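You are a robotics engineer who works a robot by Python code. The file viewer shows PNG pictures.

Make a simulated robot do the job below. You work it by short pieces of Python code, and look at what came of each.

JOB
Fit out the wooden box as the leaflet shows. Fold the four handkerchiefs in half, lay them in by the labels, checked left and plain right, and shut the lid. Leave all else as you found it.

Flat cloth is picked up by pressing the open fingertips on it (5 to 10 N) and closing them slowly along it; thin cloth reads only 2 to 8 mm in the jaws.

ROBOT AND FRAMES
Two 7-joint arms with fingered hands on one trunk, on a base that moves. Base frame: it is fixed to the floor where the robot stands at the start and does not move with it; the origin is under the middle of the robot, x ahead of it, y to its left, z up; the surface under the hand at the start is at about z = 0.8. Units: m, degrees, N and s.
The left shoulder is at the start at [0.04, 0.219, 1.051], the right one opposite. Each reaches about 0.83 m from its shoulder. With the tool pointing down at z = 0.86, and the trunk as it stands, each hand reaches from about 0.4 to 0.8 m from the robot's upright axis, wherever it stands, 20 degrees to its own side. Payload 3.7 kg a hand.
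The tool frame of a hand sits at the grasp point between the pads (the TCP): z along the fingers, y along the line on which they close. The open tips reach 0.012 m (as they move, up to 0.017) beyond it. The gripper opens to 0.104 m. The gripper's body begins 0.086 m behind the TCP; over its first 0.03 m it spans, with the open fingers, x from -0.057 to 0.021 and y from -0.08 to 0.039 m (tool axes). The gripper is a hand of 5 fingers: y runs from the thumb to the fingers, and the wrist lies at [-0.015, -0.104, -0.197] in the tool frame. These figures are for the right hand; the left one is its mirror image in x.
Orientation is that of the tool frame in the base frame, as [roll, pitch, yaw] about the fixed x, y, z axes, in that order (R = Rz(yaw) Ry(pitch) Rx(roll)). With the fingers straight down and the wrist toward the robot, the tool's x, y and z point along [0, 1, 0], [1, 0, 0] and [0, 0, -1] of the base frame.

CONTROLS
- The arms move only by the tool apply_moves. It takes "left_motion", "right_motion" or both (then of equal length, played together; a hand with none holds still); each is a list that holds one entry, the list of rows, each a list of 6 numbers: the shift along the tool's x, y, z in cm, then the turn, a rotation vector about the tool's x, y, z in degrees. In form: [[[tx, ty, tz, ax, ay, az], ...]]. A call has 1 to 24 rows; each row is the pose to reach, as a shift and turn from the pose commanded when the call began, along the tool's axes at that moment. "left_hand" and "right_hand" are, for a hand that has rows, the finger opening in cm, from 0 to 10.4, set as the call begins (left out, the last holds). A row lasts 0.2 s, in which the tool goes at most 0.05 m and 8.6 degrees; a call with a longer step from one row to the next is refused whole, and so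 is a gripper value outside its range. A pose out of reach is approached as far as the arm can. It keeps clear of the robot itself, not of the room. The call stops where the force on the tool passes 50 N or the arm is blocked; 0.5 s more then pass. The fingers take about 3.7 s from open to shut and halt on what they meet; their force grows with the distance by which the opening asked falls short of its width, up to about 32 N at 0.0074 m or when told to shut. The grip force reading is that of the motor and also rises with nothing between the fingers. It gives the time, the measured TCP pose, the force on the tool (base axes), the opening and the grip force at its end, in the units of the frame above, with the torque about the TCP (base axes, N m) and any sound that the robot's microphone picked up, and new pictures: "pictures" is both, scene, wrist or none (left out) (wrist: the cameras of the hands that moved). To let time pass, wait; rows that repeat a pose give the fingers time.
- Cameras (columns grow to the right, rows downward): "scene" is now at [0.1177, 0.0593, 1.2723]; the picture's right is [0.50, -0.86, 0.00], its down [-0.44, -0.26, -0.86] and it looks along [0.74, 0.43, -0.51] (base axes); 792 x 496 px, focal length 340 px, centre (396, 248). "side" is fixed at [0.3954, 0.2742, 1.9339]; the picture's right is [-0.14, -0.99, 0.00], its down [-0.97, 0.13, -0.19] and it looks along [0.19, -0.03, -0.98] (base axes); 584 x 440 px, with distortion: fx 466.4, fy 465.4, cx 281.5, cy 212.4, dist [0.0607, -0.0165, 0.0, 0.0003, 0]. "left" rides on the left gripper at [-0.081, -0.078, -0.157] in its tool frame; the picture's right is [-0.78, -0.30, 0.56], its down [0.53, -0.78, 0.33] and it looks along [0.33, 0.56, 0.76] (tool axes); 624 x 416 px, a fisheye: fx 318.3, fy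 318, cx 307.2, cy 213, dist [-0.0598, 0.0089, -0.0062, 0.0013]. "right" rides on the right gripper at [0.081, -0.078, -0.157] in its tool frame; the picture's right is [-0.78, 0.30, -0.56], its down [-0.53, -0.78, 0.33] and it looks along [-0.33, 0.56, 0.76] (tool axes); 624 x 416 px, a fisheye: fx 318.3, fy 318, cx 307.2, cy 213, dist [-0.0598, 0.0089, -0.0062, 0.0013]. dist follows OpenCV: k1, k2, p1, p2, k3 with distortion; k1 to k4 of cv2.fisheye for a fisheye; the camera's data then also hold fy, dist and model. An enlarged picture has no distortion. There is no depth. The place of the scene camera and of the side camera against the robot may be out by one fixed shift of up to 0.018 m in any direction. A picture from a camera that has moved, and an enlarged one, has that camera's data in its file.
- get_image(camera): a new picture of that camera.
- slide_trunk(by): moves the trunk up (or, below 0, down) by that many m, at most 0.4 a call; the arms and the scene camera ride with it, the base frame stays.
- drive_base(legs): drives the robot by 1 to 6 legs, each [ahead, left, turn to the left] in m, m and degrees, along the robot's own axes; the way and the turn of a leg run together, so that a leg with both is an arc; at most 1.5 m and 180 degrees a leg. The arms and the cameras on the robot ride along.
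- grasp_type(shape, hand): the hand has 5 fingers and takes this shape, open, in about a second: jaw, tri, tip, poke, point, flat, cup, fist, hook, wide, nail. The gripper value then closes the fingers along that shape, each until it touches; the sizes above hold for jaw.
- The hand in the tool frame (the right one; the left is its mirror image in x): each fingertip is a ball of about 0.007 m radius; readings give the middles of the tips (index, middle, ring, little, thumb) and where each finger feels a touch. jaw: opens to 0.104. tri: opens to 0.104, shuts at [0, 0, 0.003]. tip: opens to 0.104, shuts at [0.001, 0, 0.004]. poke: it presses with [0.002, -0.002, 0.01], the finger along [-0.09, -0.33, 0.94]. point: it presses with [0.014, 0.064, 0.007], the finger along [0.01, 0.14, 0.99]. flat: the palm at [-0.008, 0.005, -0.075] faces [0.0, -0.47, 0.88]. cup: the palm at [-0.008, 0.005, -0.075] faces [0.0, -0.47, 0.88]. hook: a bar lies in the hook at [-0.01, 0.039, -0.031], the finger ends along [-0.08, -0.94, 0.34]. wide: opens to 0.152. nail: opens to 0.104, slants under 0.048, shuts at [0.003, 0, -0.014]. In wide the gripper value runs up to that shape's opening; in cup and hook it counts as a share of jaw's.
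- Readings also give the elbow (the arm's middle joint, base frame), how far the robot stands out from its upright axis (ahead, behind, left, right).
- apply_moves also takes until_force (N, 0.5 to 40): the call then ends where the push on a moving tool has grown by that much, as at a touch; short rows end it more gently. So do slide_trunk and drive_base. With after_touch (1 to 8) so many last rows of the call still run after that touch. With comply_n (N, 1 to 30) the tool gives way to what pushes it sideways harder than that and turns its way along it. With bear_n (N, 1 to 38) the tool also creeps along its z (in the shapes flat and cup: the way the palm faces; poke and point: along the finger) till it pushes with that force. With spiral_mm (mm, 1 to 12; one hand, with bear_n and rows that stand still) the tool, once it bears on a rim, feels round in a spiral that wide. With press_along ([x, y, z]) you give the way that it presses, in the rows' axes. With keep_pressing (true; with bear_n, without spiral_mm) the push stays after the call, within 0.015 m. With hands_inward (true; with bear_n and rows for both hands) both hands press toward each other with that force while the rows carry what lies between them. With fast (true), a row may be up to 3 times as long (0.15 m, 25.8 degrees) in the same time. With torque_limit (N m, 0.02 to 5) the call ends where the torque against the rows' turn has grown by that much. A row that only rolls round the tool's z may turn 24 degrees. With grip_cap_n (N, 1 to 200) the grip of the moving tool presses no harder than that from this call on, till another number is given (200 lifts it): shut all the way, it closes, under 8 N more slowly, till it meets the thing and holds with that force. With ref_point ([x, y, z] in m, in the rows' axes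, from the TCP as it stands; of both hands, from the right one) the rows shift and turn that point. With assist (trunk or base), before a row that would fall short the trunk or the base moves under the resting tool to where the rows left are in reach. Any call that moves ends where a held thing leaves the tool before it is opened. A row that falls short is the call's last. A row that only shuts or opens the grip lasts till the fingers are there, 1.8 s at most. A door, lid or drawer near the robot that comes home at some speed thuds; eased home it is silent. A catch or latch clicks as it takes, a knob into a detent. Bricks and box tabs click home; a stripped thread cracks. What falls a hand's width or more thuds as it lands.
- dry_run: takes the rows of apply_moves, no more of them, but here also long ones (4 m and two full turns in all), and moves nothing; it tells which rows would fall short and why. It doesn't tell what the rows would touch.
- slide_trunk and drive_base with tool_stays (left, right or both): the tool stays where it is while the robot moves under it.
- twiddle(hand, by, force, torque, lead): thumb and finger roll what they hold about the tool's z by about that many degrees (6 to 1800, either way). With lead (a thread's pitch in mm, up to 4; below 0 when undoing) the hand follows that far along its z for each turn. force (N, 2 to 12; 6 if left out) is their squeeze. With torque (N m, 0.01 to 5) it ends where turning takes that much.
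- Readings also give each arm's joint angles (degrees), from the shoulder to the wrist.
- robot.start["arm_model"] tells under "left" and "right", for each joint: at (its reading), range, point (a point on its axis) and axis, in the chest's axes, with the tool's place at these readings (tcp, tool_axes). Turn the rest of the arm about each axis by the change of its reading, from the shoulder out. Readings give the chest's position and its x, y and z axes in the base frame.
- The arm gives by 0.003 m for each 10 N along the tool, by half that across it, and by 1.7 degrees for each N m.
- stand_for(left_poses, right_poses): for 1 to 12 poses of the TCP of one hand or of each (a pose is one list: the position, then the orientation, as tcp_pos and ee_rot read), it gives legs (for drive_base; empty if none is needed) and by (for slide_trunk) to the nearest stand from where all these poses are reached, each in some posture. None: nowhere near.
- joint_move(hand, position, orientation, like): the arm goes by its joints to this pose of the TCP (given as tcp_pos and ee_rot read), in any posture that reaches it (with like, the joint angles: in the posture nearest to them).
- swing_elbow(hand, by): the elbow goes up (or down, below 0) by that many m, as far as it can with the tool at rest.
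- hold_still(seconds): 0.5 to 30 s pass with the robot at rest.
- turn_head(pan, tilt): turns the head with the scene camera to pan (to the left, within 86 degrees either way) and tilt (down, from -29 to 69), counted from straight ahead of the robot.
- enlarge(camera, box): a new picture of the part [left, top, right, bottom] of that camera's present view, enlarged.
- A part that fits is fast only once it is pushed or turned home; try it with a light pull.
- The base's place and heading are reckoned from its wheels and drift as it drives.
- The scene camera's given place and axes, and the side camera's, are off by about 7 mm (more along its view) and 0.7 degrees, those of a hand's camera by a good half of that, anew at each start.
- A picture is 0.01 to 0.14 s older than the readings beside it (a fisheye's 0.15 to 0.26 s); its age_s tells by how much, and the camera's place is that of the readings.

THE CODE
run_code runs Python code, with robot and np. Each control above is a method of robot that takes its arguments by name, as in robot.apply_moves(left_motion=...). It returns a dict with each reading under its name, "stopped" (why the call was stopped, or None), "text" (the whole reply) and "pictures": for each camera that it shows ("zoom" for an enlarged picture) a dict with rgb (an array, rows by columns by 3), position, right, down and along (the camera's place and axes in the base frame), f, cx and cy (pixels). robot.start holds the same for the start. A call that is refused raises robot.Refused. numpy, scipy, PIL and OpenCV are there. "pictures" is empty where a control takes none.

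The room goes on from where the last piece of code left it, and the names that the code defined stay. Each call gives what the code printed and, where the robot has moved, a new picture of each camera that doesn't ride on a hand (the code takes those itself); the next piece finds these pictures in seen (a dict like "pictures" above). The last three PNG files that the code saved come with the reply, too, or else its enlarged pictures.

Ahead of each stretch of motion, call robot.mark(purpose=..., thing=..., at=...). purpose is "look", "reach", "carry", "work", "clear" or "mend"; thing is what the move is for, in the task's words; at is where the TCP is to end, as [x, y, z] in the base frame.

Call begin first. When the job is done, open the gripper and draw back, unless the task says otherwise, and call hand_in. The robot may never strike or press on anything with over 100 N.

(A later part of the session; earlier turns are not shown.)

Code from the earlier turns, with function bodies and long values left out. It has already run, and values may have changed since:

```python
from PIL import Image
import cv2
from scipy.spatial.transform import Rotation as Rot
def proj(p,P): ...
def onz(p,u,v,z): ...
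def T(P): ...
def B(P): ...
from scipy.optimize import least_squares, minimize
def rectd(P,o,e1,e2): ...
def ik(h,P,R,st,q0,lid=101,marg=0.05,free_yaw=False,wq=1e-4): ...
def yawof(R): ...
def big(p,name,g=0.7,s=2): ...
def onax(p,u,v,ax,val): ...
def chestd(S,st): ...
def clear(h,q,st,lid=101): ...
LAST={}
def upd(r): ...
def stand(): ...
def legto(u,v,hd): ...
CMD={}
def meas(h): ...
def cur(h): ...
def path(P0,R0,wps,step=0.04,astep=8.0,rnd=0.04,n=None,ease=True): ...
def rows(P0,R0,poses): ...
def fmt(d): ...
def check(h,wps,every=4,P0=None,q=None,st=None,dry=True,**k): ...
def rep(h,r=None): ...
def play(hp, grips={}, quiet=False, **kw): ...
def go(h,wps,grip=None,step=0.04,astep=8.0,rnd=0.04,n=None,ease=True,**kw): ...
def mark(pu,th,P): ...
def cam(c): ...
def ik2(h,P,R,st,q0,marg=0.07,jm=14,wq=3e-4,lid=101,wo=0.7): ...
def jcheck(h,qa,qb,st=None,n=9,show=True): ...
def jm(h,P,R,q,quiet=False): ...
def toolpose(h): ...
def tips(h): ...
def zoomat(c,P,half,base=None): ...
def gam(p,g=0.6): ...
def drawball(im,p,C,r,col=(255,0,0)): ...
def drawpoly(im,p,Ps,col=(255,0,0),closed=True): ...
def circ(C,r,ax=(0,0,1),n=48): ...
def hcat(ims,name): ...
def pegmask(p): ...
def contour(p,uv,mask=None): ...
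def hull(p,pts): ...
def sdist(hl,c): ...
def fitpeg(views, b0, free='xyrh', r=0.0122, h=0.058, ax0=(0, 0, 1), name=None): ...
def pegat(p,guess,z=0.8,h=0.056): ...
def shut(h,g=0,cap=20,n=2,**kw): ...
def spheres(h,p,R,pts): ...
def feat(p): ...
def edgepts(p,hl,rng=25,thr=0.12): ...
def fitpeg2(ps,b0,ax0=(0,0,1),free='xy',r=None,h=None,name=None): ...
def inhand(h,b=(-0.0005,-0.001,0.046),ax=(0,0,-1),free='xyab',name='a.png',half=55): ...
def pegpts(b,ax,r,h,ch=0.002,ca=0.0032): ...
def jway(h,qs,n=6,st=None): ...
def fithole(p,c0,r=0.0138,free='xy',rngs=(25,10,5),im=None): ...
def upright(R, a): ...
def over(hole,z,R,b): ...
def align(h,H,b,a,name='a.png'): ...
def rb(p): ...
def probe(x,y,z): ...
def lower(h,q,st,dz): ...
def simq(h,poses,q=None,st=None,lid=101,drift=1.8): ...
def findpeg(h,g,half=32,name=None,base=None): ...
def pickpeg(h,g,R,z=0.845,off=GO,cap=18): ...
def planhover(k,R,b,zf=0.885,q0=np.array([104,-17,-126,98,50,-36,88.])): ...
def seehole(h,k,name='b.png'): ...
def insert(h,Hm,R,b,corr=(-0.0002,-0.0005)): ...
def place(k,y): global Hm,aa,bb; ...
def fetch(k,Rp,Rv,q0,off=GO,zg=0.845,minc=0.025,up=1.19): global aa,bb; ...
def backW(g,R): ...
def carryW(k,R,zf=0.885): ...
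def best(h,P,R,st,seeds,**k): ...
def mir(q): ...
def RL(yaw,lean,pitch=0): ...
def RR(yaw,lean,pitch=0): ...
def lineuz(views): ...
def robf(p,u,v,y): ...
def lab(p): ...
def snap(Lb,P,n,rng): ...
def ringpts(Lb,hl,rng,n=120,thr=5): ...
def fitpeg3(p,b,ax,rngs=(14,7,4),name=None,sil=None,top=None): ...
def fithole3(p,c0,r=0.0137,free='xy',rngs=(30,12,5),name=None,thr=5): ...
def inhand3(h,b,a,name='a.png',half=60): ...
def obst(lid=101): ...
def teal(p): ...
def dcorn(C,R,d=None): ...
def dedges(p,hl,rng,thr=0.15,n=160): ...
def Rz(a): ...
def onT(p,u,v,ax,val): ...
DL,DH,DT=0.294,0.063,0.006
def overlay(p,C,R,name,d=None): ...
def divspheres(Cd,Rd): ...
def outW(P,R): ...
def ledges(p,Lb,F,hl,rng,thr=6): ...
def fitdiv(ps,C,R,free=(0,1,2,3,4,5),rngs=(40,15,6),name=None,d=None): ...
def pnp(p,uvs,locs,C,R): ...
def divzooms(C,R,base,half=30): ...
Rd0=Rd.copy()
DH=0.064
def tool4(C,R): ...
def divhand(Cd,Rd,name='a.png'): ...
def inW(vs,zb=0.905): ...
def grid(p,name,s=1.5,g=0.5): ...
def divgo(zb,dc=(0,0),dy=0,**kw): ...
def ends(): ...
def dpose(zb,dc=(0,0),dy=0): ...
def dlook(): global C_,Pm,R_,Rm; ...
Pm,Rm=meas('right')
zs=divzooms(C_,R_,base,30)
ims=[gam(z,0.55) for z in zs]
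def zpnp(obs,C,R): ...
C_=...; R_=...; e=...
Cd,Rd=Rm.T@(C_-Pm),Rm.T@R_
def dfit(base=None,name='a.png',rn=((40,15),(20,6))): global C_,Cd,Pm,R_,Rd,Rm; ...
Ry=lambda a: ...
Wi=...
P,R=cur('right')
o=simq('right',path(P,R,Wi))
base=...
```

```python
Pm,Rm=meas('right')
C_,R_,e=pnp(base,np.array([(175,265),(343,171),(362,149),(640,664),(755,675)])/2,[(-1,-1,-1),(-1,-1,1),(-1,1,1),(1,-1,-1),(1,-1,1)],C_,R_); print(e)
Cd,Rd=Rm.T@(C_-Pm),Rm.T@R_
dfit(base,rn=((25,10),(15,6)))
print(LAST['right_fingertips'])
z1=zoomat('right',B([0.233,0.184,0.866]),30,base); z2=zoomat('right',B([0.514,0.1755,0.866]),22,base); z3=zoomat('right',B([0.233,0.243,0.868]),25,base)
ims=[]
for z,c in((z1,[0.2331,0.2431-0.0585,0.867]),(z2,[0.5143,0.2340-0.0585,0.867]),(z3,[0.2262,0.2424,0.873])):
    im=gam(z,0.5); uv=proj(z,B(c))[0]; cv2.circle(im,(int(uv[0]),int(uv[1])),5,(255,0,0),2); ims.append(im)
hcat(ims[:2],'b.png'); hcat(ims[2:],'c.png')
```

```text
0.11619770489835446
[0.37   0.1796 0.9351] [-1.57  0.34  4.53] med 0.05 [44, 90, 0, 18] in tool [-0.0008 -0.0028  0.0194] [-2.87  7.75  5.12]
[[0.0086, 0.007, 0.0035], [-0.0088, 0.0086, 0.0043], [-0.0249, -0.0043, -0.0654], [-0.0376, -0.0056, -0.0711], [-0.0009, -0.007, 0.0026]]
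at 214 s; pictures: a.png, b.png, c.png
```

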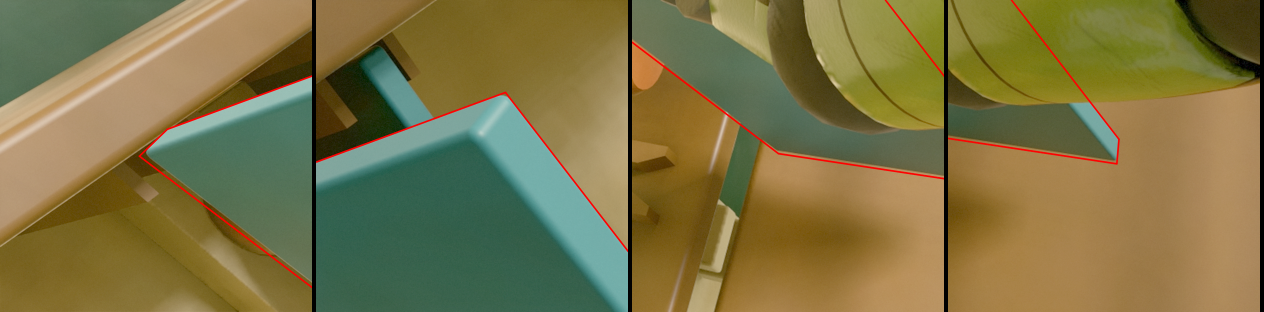

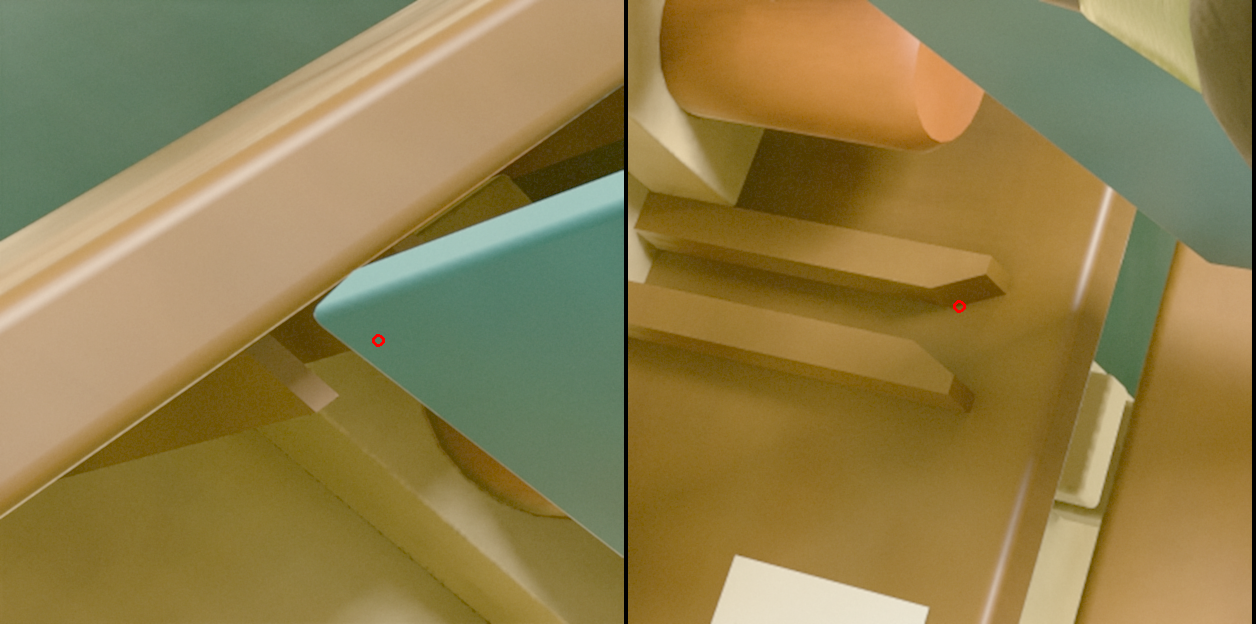

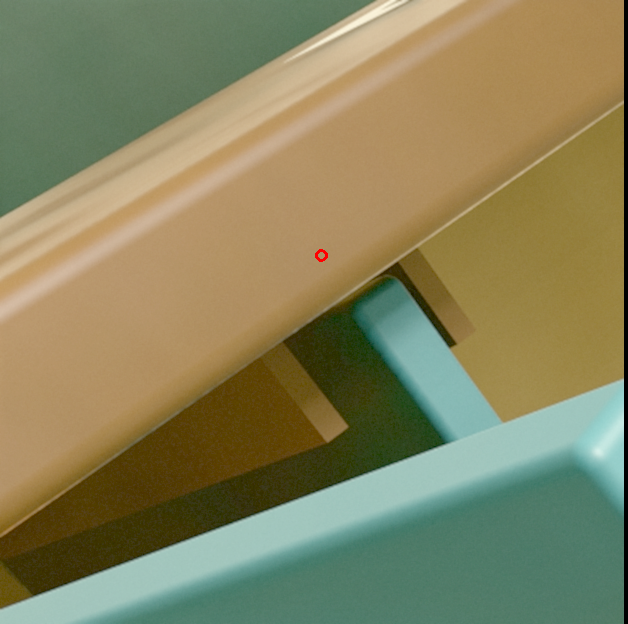

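```python
for zr in (0.866,0.870):
    a=[T(onz(z3,*uv,zr))[:2] for uv in((474,330),(456,345),(349,426),(331,442))]
    b=[T(onz(z1,*uv,zr))[:2] for uv in((339,397),(320,411))]
    c=[T(onz(z2,*uv,zr))[:2] for uv in((362,256),(358,274),(377,292),(325,373),(322,391),(345,400),(340,412))]
    print(zr,'\nfront left',np.round(a,4).tolist(),'\nfront right outer',np.round(b,4).tolist(),'\nback right',np.round(c,4).tolist())
    print(' div top near',T(onz(z3,372,292,zr+0.005)).round(4),' rim inner',T(onz(z3,500,187,zr+0.015)).round(4),T(onz(z1,100,445,zr+0.015)).round(4))
print(T(base['position']))
```

```text
0.866 
front left [[0.2372, 0.2566], [0.2372, 0.2539], [0.2367, 0.2396], [0.2368, 0.2371]] 
front right outer [[0.2347, 0.1782], [0.2346, 0.176]] 
back right [[0.5204, 0.1846], [0.5208, 0.1821], [0.528, 0.1819], [0.5198, 0.1678], [0.5205, 0.1656], [0.5278, 0.1665], [0.5274, 0.1647]]
 div top near [0.2302 0.2459 0.871 ]  rim inner [0.2285 0.2545 0.881 ] [0.2251 0.1565 0.881 ]
0.87 
front left [[0.2365, 0.253], [0.2365, 0.2505], [0.236, 0.2364], [0.2361, 0.234]] 
front right outer [[0.2341, 0.1765], [0.234, 0.1743]] 
back right [[0.5131, 0.1827], [0.5135, 0.1803], [0.5205, 0.1801], [0.5125, 0.1663], [0.5132, 0.1641], [0.5204, 0.165], [0.52, 0.1633]]
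 div top near [0.2296 0.2425 0.875 ]  rim inner [0.228  0.2507 0.885 ] [0.2246 0.1552 0.885 ]
[0.2063 0.1035 1.0385]
at 214 s; pictures: none, as the robot has not moved
```

```python
Cd,Rd=Rm.T@(C_-Pm),Rm.T@R_
SLC=(0.3737,0.179); SLY=-2.0; CMD.clear()
mark('carry','second divider into the right slots',dpose(0.887)[0])
r=go('right',[dpose(0.887)],step=0.01,astep=3)
print(LAST['right_fingertips'])
base=cam('right'); big(base,'b.png'); dfit(base,rn=((25,10),(15,6))); ends()
```

```text
right P [0.3632 0.1818 0.9349] yaw 82.8 z [ 0.537 -0.022 -0.844] F [ 0.2 -0.1 -0.8] w 0.0 g 31.8 q [  78.   14. -104.  116.   20.  -80.   50.] el [ 0.441 -0.144  1.158] le0.089 li0.006 wa0.383 ch0.132 cz 1.230
   > right_touch: [[0.0065, 0.0029, 0.0024], [-0.009, 0.004, 0.004], -, -, [-0.0014, -0.0035, 0.0027]]
   > right joints allow a turn about the tool's z of: [50.0, -180.0]
[[0.0068, 0.0065, 0.0033], [-0.0085, 0.0087, 0.0041], [-0.0249, -0.0043, -0.0654], [-0.0376, -0.0056, -0.0711], [-0.0009, -0.007, 0.0026]]
[0.3757 0.1809 0.9161] [ 0.25 -1.31 -4.69] med 0.03 [44, 91, 0, 20] in tool [-0.0005 -0.0002  0.0226] [-2.68  6.31  2.65]
near foot [-0.1468 -0.      0.887 ] far foot [ 0.1472 -0.0011  0.8866]
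at 216 s; pictures: scene, side, b.png, a.png
```

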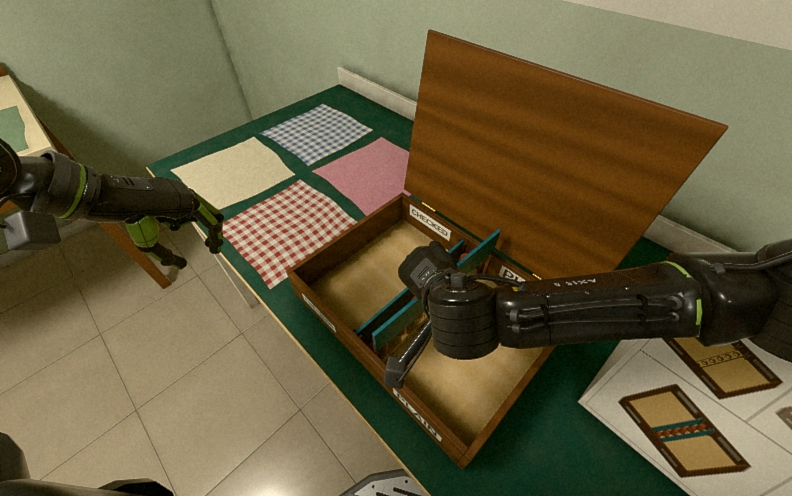

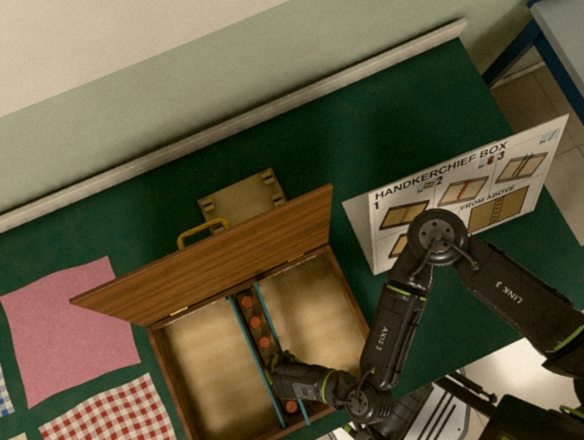

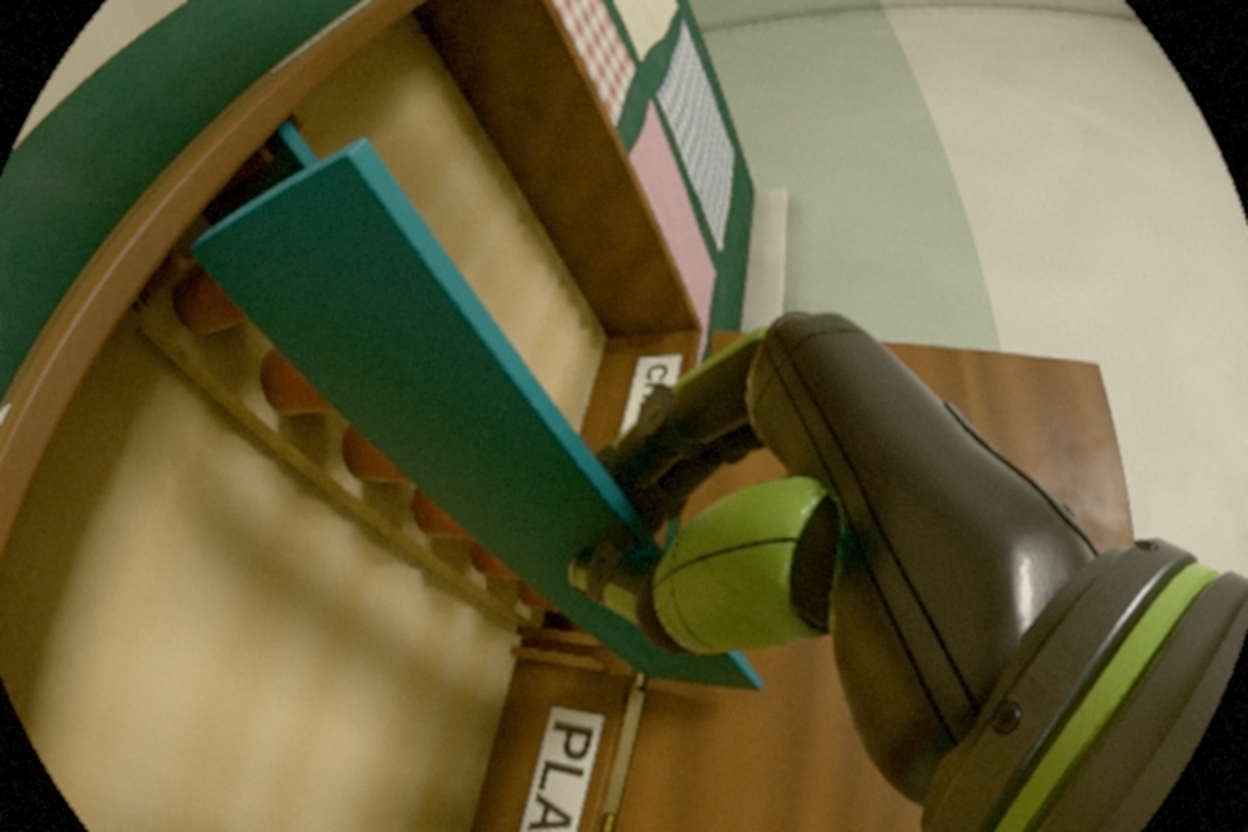

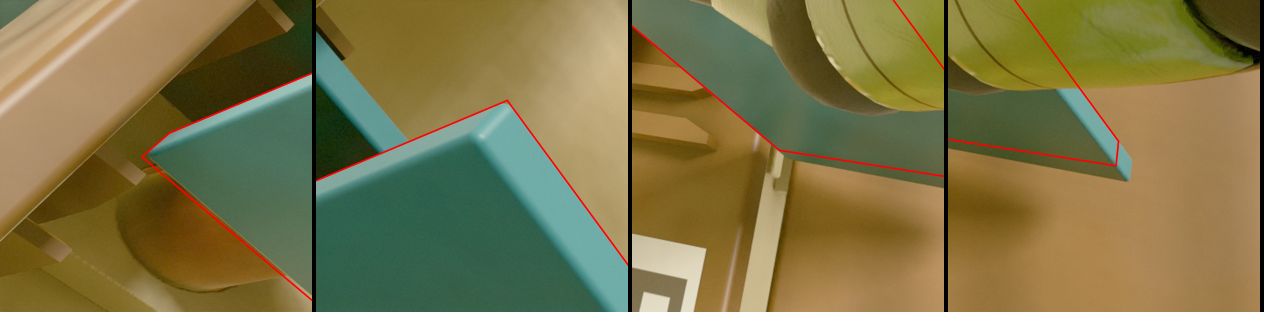

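```python
zs=divzooms(C_,R_,base,30)
ims=[]
for z in zs:
    L=cv2.cvtColor(z['rgb'],cv2.COLOR_RGB2LAB).astype(float); ims.append(np.clip(np.dstack([(L[...,2]-128)*4+128]*3),0,255).astype(np.uint8))
hcat([cv2.resize(i,None,fx=0.5,fy=0.5,interpolation=cv2.INTER_AREA) for i in ims],'a.png')
for z in zs:
    f=cv2.GaussianBlur(z['rgb'].astype(float),(0,0),2); t=(f[...,2]-f[...,0])/(f.sum(2)+10); print(np.percentile(t,[2,20,50,80,98]).round(2))
```

```text
[-0.61 -0.5  -0.33 -0.08  0.12]
[-0.46 -0.34  0.11  0.19  0.26]
[-0.54 -0.49 -0.37 -0.11  0.  ]
[-0.53 -0.43 -0.37 -0.32  0.  ]
at 216 s; pictures: a.png
```

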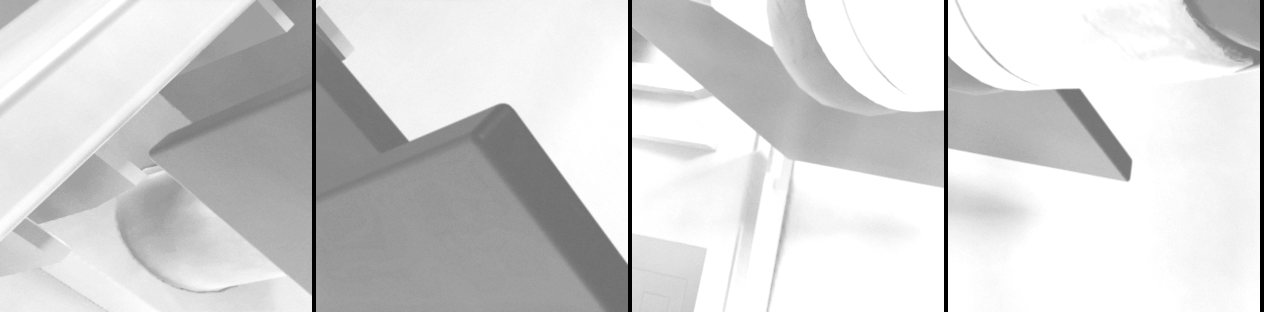

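```python
teal_old=teal
def teal(p):
    a=cv2.GaussianBlur(p['rgb'].astype(np.float32),(0,0),1.0); return np.log((0.5*a[...,2]+0.5*a[...,1]+4)/(a[...,0]+4))+0.12
Pm,Rm=meas('right'); Cd,Rd=Rm.T@(C_-Pm),Rm.T@R_
dfit(base,rn=((30,15),(20,6))); ends()
print(LAST['right_wrist_torque'],LAST['right_force'])
```

```text
[0.3752 0.1791 0.9186] [ 1.72 -1.63 -5.04] med 0.13 [101, 92, 62, 29] in tool [-0.0017 -0.002   0.0202] [-1.23  6.01  2.24]
taken
near foot [-0.1443  0.0088  0.8825] far foot [ 0.1492 -0.0068  0.8908]
[0.04, 0.03, 0.02] [0.2, 0.0, -0.8]
at 216 s; pictures: a.png
```

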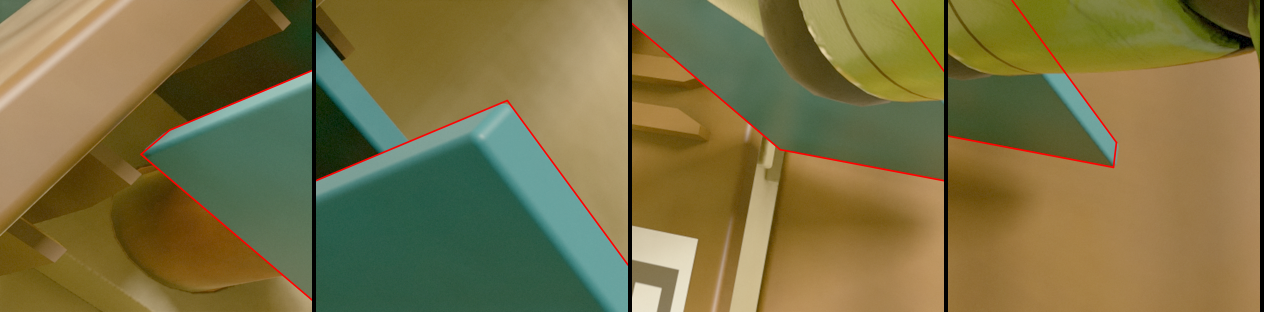

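```python
def dpose(zb,dc=(0,0),dy=0,pit=0): return tool4([SLC[0]+dc[0],SLC[1]+dc[1],zb+DH/2],Rz(SLY+dy)@Ry(pit))
CMD.clear()
mark('carry','second divider into the right slots',dpose(0.878)[0])
r=go('right',[dpose(0.885,(-0.0006,0),pit=-1.3),dpose(0.878,(-0.0006,0),pit=-1.3)],step=0.004,astep=1.6,rnd=0.001,ease=False,until_force=4)
print(LAST['right_fingertips'])
base=cam('right'); big(base,'b.png'); dfit(base,rn=((30,15),(20,6))); ends()
```

```text
right P [0.3613 0.1819 0.9267] yaw 85.8 z [ 0.528 -0.021 -0.849] F [ 0.2  0.  -0.8] w 0.0 g 31.7 q [  77.   14. -104.  116.   22.  -77.   47.] el [ 0.442 -0.146  1.158] le0.088 li0.012 wa0.385 ch0.133 cz 1.230
   > right_touch: [[0.0123, -0.0002, 0.0027], [-0.0093, 0.0035, 0.0044], -, -, [-0.0005, -0.0036, 0.0028]]
   > right joints allow a turn about the tool's z of: [80.0, -180.0]
[[0.0129, 0.0039, 0.0014], [-0.0087, 0.0086, 0.0031], [-0.0249, -0.0043, -0.0654], [-0.0376, -0.0056, -0.0711], [-0.0019, -0.0078, 0.0028]]
[0.356  0.1711 0.9265] [ 23.03  -8.17 -10.57] med 0.03 [0, 67, 13, 0] in tool [ 0.0037 -0.0112 -0.0024] [20.88 -2.36 -5.92]
near foot [-0.1468  0.0002  0.8755] far foot [0.1471 0.0004 0.8812]
at 217 s; pictures: scene, side, b.png, a.png
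```

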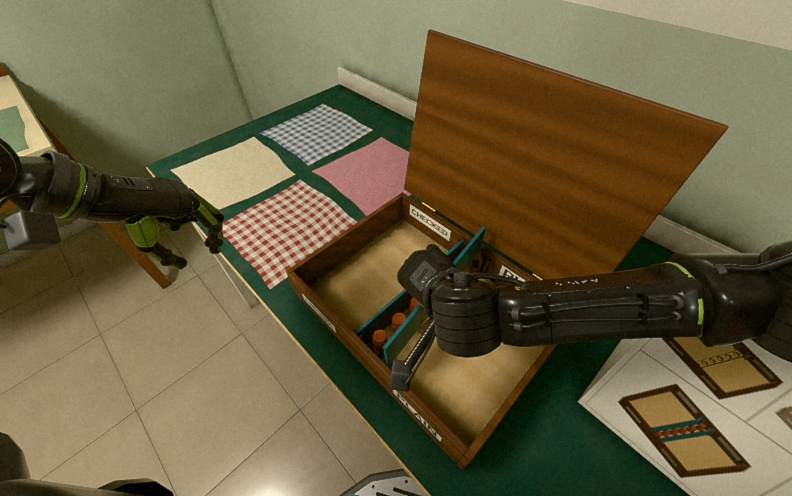

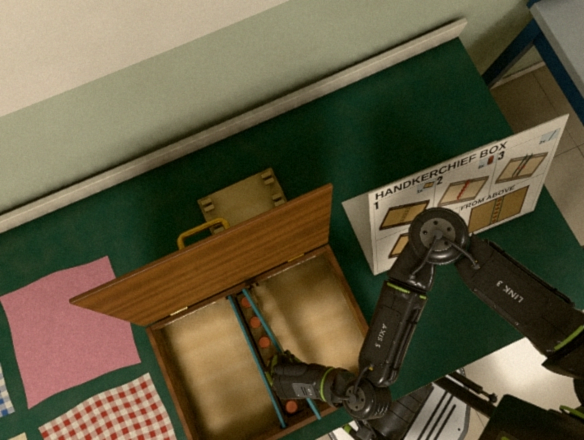

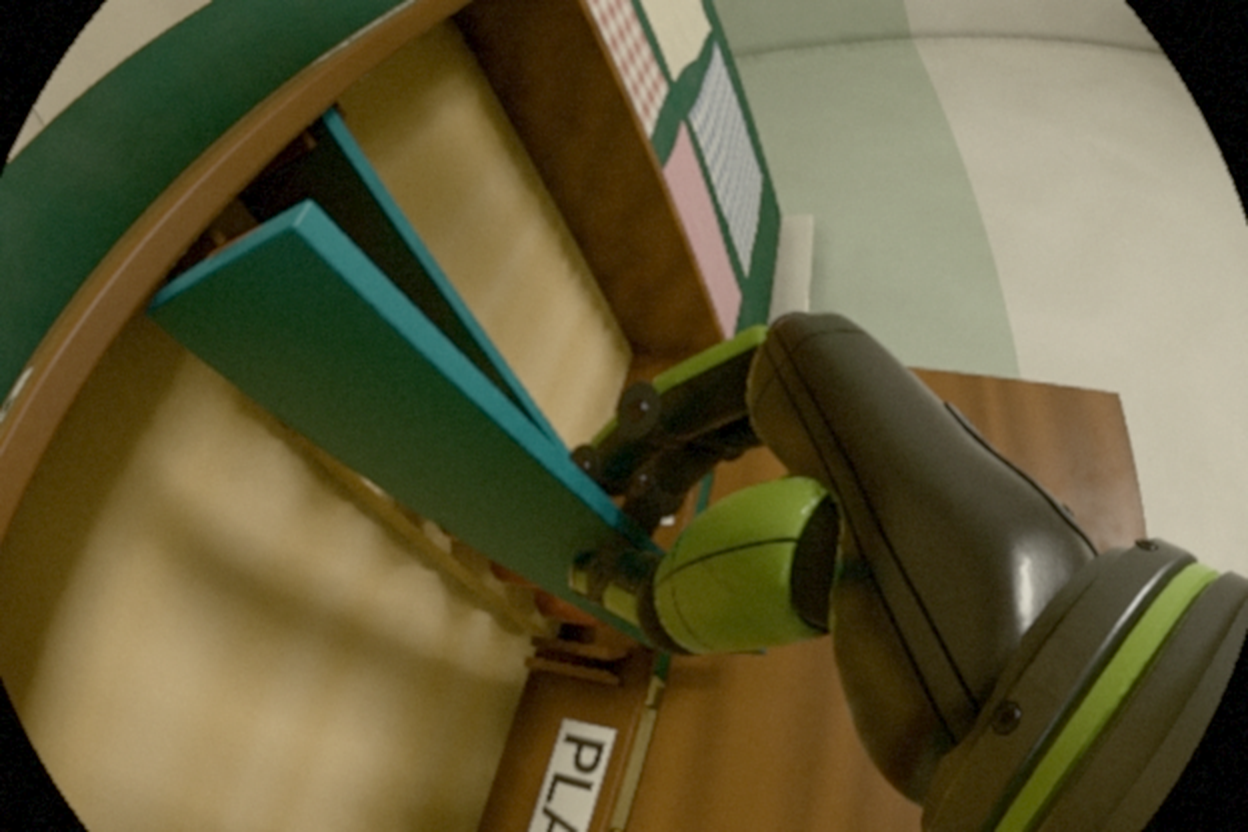

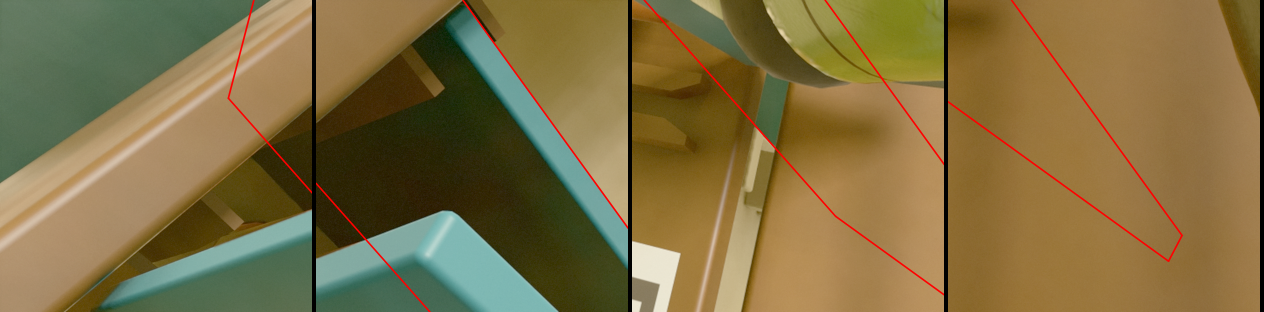

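```python
mark('carry','second divider into the right slots',meas('right')[0])
def ft(): 
    f=np.array(LAST['right_fingertips']); a=np.degrees(np.arctan2(f[1,1]-f[0,1],f[0,0]-f[1,0])); return 't%.1f'%LAST['time_s'],(f[[0,1,4]]*1000).round(1).tolist(),'ang %.1f'%a,LAST['right_gripper_force'],LAST['right_width']
print(ft())
for i in range(5):
    r=upd(robot.hold_still(seconds=0.5)); print(ft())
```

```text
('t216.9', [[12.9, 3.9, 1.4], [-8.7, 8.6, 3.1], [-1.9, -7.8, 2.8]], 'ang 12.3', 31.7, 0.0)
('t217.4', [[12.5, 5.0, 3.6], [-8.7, 8.6, 3.1], [-1.9, -7.8, 2.8]], 'ang 9.6', 32.1, 0.0)
('t217.9', [[3.9, 7.5, 1.9], [-9.0, 7.1, 3.1], [-1.1, -7.9, 2.3]], 'ang -1.8', 31.9, 0.0)
('t218.4', [[9.3, 7.0, 2.5], [-9.0, 7.1, 3.1], [1.2, -8.3, 2.3]], 'ang 0.3', 31.7, 0.0)
('t218.9', [[10.6, 5.7, 3.2], [-9.0, 7.1, 3.1], [-0.2, -8.4, 3.1]], 'ang 4.1', 31.9, 0.0)
('t219.4', [[10.6, 5.7, 3.2], [-9.0, 7.1, 3.1], [-0.2, -8.4, 3.1]], 'ang 4.1', 31.4, 0.0)
at 219 s; pictures: scene, side
```

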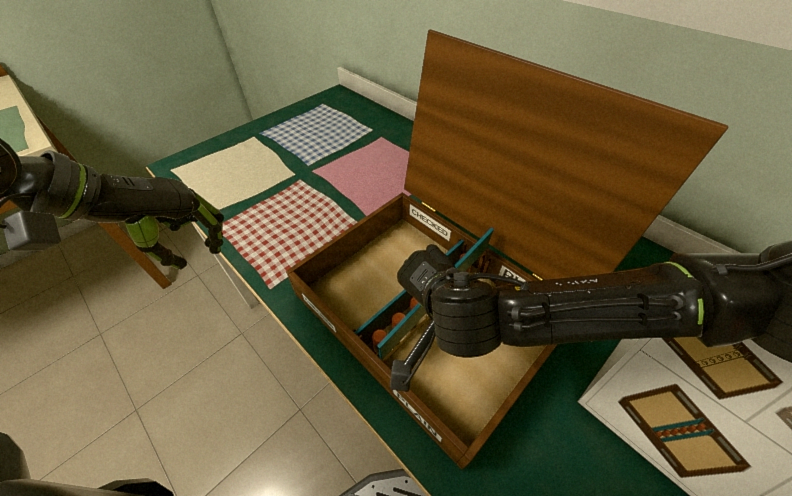

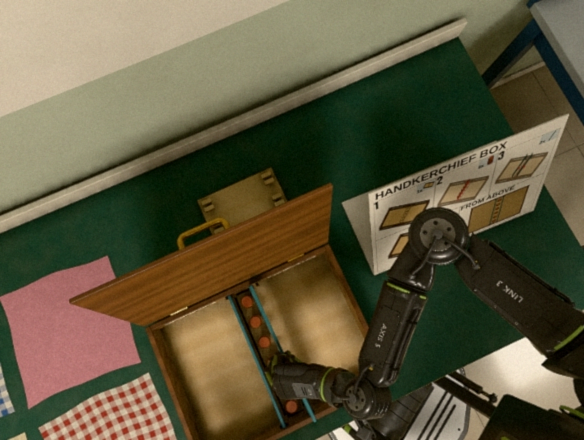

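```python
ims=[]
for i in range(4):
    b_=cam('right'); ims.append(gam(b_,0.7)); print(ft())
    if i<3: r=upd(robot.hold_still(seconds=0.5))
Image.fromarray(np.vstack([np.hstack(ims[:2]),np.hstack(ims[2:])])).save('a.png')
```

```text
('t219.4', [[10.6, 5.7, 3.2], [-9.0, 7.1, 3.1], [-0.2, -8.4, 3.1]], 'ang 4.1', 31.4, 0.0)
('t219.9', [[10.6, 5.7, 3.2], [-9.0, 7.1, 3.1], [-0.2, -8.4, 3.1]], 'ang 4.1', 31.8, 0.0)
('t220.4', [[10.6, 5.7, 3.2], [-9.4, 6.7, 3.3], [-0.4, -8.5, 4.3]], 'ang 2.9', 31.2, 0.0)
('t220.9', [[7.5, 6.0, 3.5], [-9.4, 6.7, 3.3], [1.0, -8.1, 2.9]], 'ang 2.4', 32.2, 0.0)
at 221 s; pictures: scene, side, a.png
```

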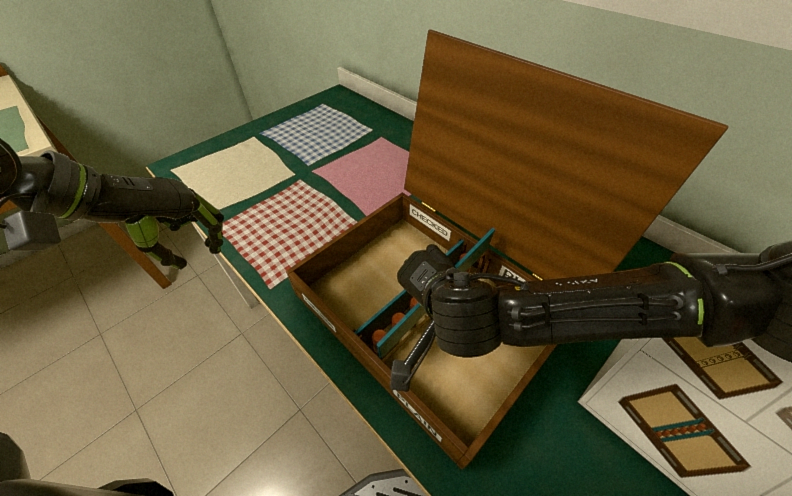

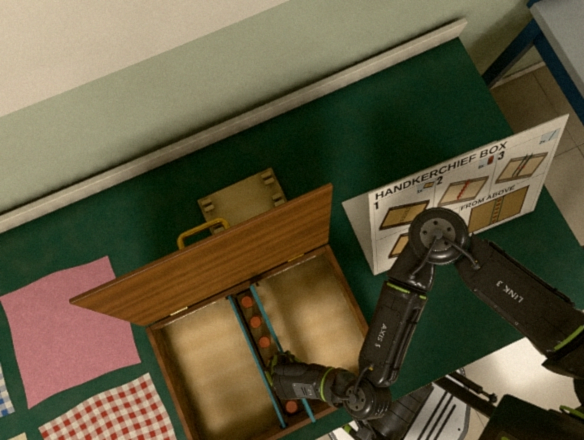

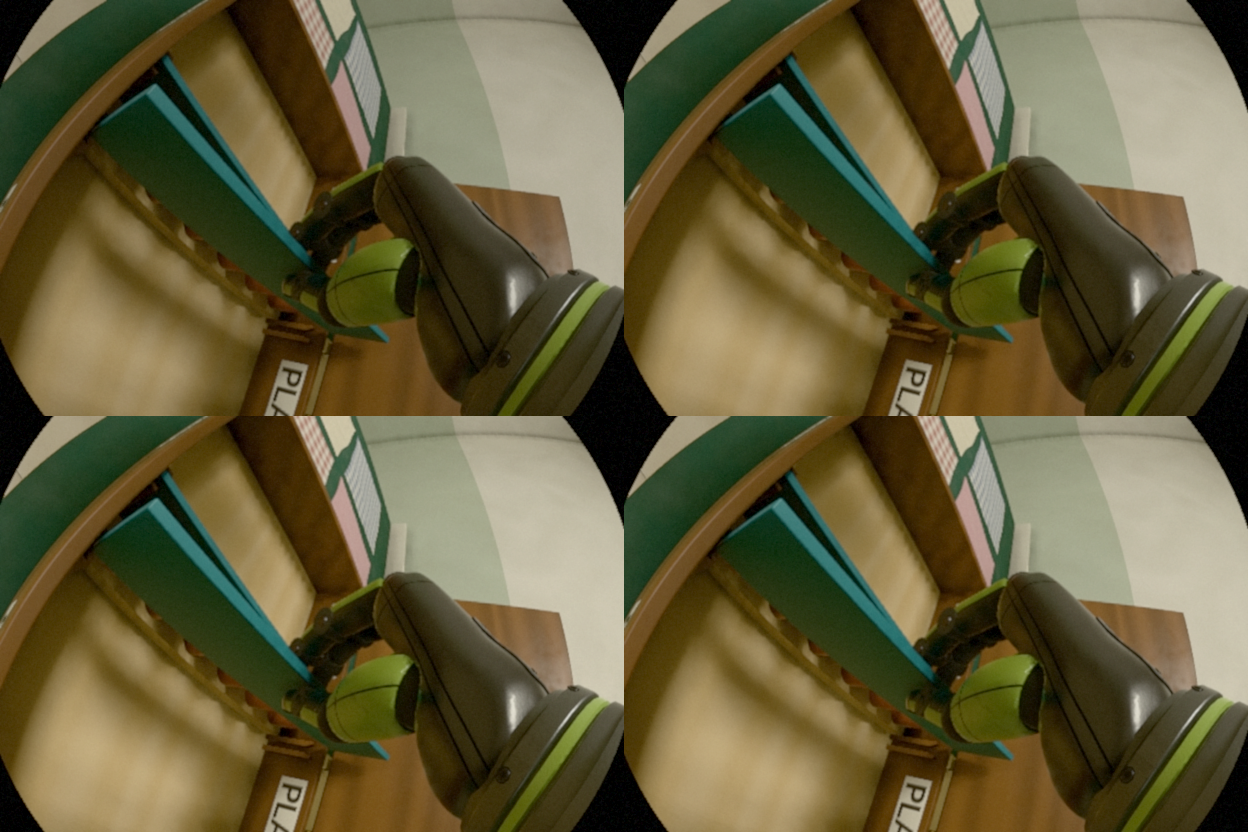

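```python
base=cam('right'); Pm,Rm=meas('right'); C_,R_=Pm+Rm@Cd,Rm@Rd
C_,R_,e=pnp(base,np.array([(90,137),(149,91),(154,83),(329,324),(387,342)]),[(-1,-1,-1),(-1,-1,1),(-1,1,1),(1,-1,-1),(1,-1,1)],C_,R_); print(e)
Cd,Rd=Rm.T@(C_-Pm),Rm.T@R_
dfit(base,rn=((30,15),(20,6))); ends(); big(base,'b.png'); rep('right')
```

```text
4.95229691218708
[0.3731 0.1795 0.9107] [ 4.36 -4.37 -0.68] med 0.03 [55, 96, 40, 32] in tool [-0.0019 -0.0018  0.0201] [3.44 2.91 3.43]
taken
near foot [-0.1447 -0.0004  0.8677] far foot [0.1483 0.0063 0.8901]
right P [0.361  0.1819 0.9267] yaw 85.8 z [ 0.528 -0.021 -0.849] F [ 0.3 -0.3 -0.6] w 0.0 g 32.2 q [  77.   14. -104.  116.   22.  -77.   47.] el [ 0.442 -0.146  1.158] le0.088 li0.012 wa0.385 ch0.132 cz 1.230
at 221 s; pictures: a.png, b.png
```

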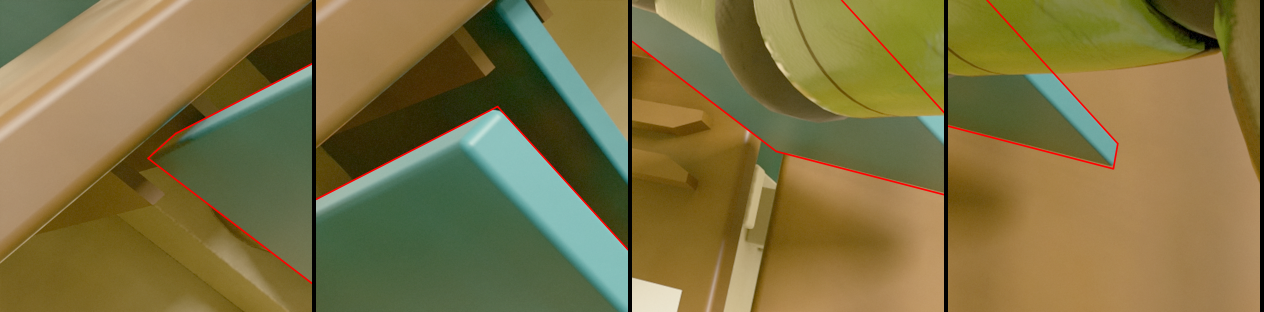

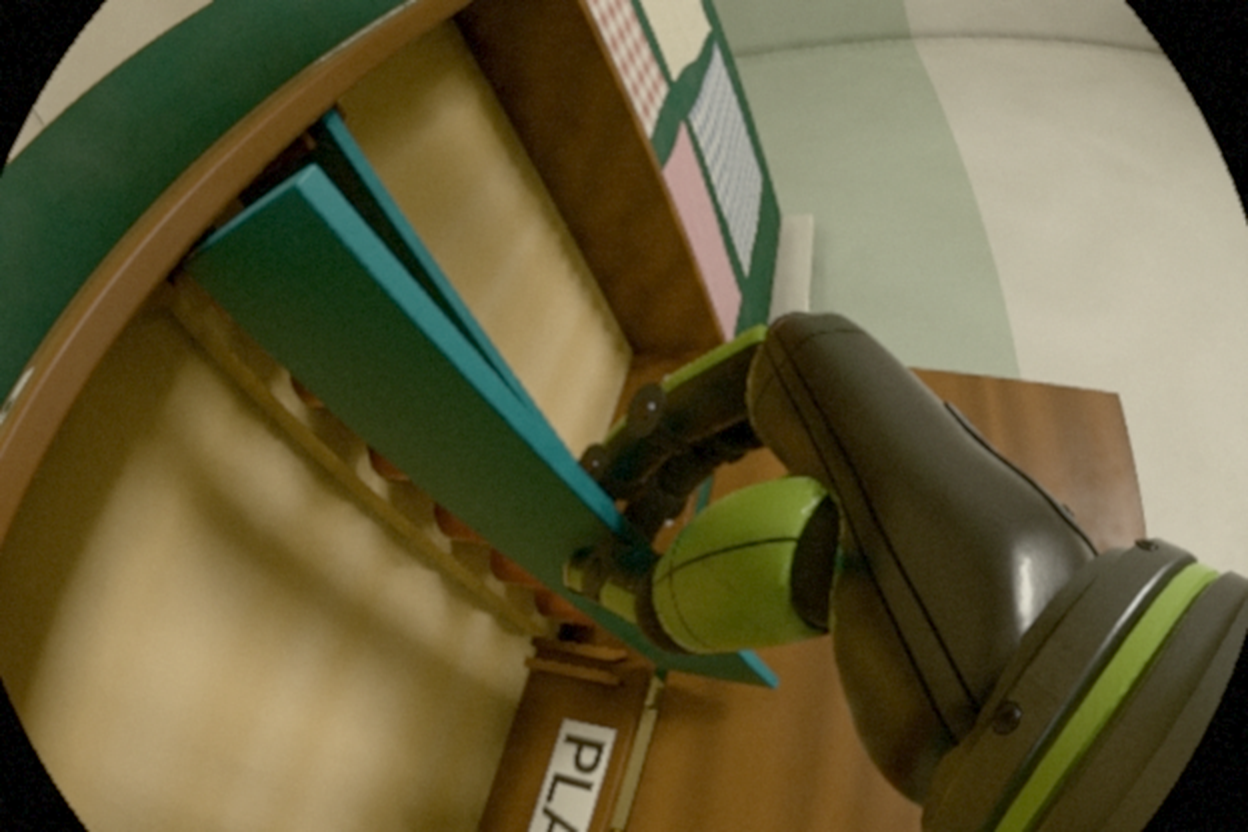

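```python
CMD.clear()
def fpose(zn,zf,un=-0.1465,dv=(0,0),roll=0):
    pit=-np.degrees(np.arcsin((zf-zn)/DL)); yw=np.degrees((dv[1]-dv[0])/DL)
    R=Rz(SLY+yw)@Ry(pit)@Rot.from_euler('x',roll,degrees=True).as_matrix()
    n=np.array([*SLC,0])+Rz(SLY)@[un,dv[0],zn]; return tool4(n-R@[-DL/2,0,-DH/2],R)
W=[fpose(0.860,0.883,-0.1455,(0,0.003),3),fpose(0.857,0.874,-0.1460,(0,0),0.5)]
mark('carry','second divider into the right slots',W[-1][0])
r=go('right',W,step=0.004,astep=1.6,rnd=0.001,ease=False,until_force=4)
print(ft())
base=cam('right'); big(base,'b.png'); dfit(base,rn=((30,15),(20,6))); ends()
```

```text
right P [0.3604 0.1826 0.9135] yaw 84.4 z [ 0.512 -0.088 -0.854] F [-0.2 -1.  -0.7] w 0.0 g 32.7 q [  78.   12. -105.  112.   26.  -77.   46.] el [ 0.438 -0.133  1.159] le0.093 li0.015 wa0.386 ch0.139 cz 1.230
   > right_touch: [[0.004, 0.0036, 0.0034], [-0.0091, 0.0027, 0.0028], -, -, [0.0004, -0.0022, 0.0026]]
   > right joints allow a turn about the tool's z of: [60.0, -160.0]
('t222.2', [[5.6, 6.4, 3.0], [-9.4, 6.7, 3.3], [-0.9, -6.8, 2.2]], 'ang 1.1', 32.7, 0.0)
[0.3714 0.1797 0.8967] [ 0.32 -0.8  -1.35] med 0.08 [49, 96, 58, 32] in tool [-0.0009 -0.001   0.0203] [3.06 5.55 3.97]
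taken
near foot [-0.1488 -0.0008  0.8626] far foot [0.1451 0.0025 0.8667]
at 222 s; pictures: scene, side, b.png, a.png
```

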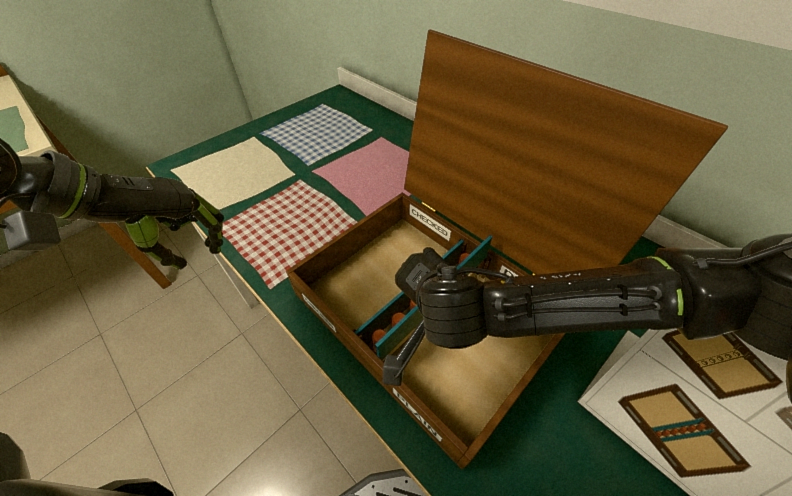

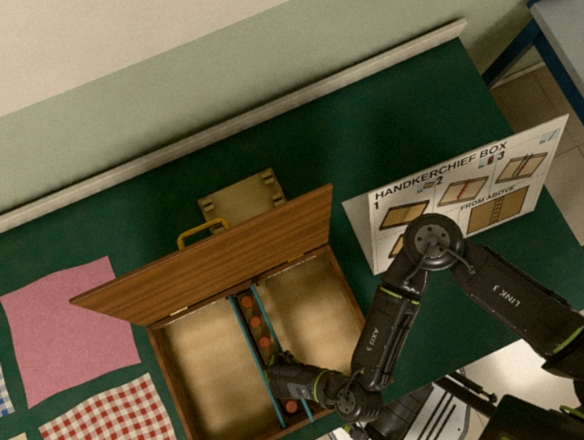

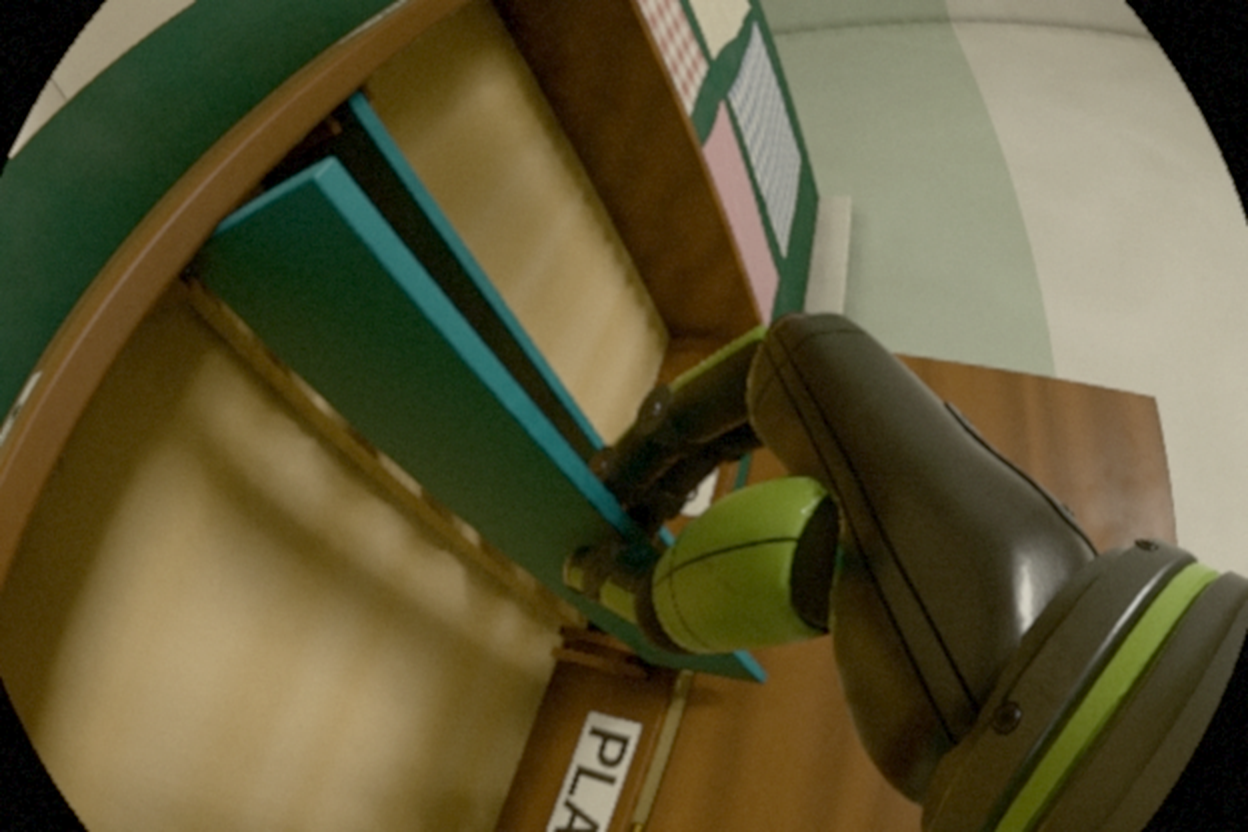

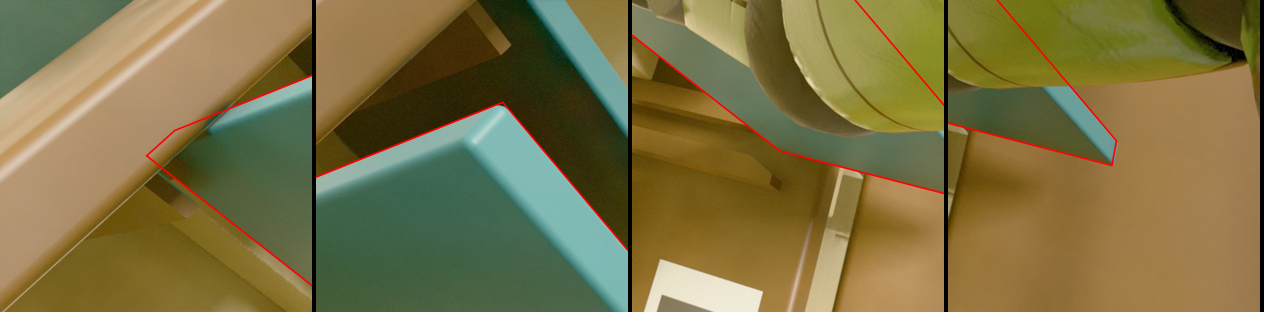

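```python
CMD.clear(); P,R=cur('right')
W=[(P+[0.0008,-0.0008,-0.008],R),(P+[0.0008,-0.0008,-0.057],R)]
mark('carry','second divider into the right slots',W[-1][0])
r=go('right',W,step=0.005,rnd=0.001,ease=False,until_force=5)
print(ft()); ends()
base=cam('right'); big(base,'b.png')
Pm,Rm=meas('right'); C_,R_=Pm+Rm@Cd,Rm@Rd
zs=divzooms(C_,R_,base,30); hcat([gam(zs[1],0.55),gam(zs[3],0.55)],'a.png')
```

```text
right P [0.3618 0.1816 0.869 ] yaw 84.4 z [ 0.513 -0.086 -0.854] F [ 0.3 -1.8  1.3] w 0.0 g 31.7 q [  72.   12. -108.  108.   20.  -74.   47.] el [ 0.43  -0.136  1.13 ] le0.083 li0.009 wa0.385 ch0.148 cz 1.230
   > right_touch: [[0.0063, 0.003, 0.0029], [-0.0091, 0.0026, 0.0037], -, -, [-0.0006, -0.0032, 0.0025]]
   > right joints allow a turn about the tool's z of: [90.0, -150.0]
   > stopped in row 11 (right hand): the force on the tool changed by as much as was asked; the commanded pose now lies on the row's line, as far along as the tool got
('t225.0', [[6.0, 6.7, 3.3], [-9.4, 6.7, 3.3], [-0.9, -6.8, 2.2]], 'ang 0.0', 31.7, 0.0)
near foot [-0.1474 -0.0016  0.8181] far foot [0.1466 0.0018 0.8223]
at 225 s; pictures: scene, side, b.png, a.png
```

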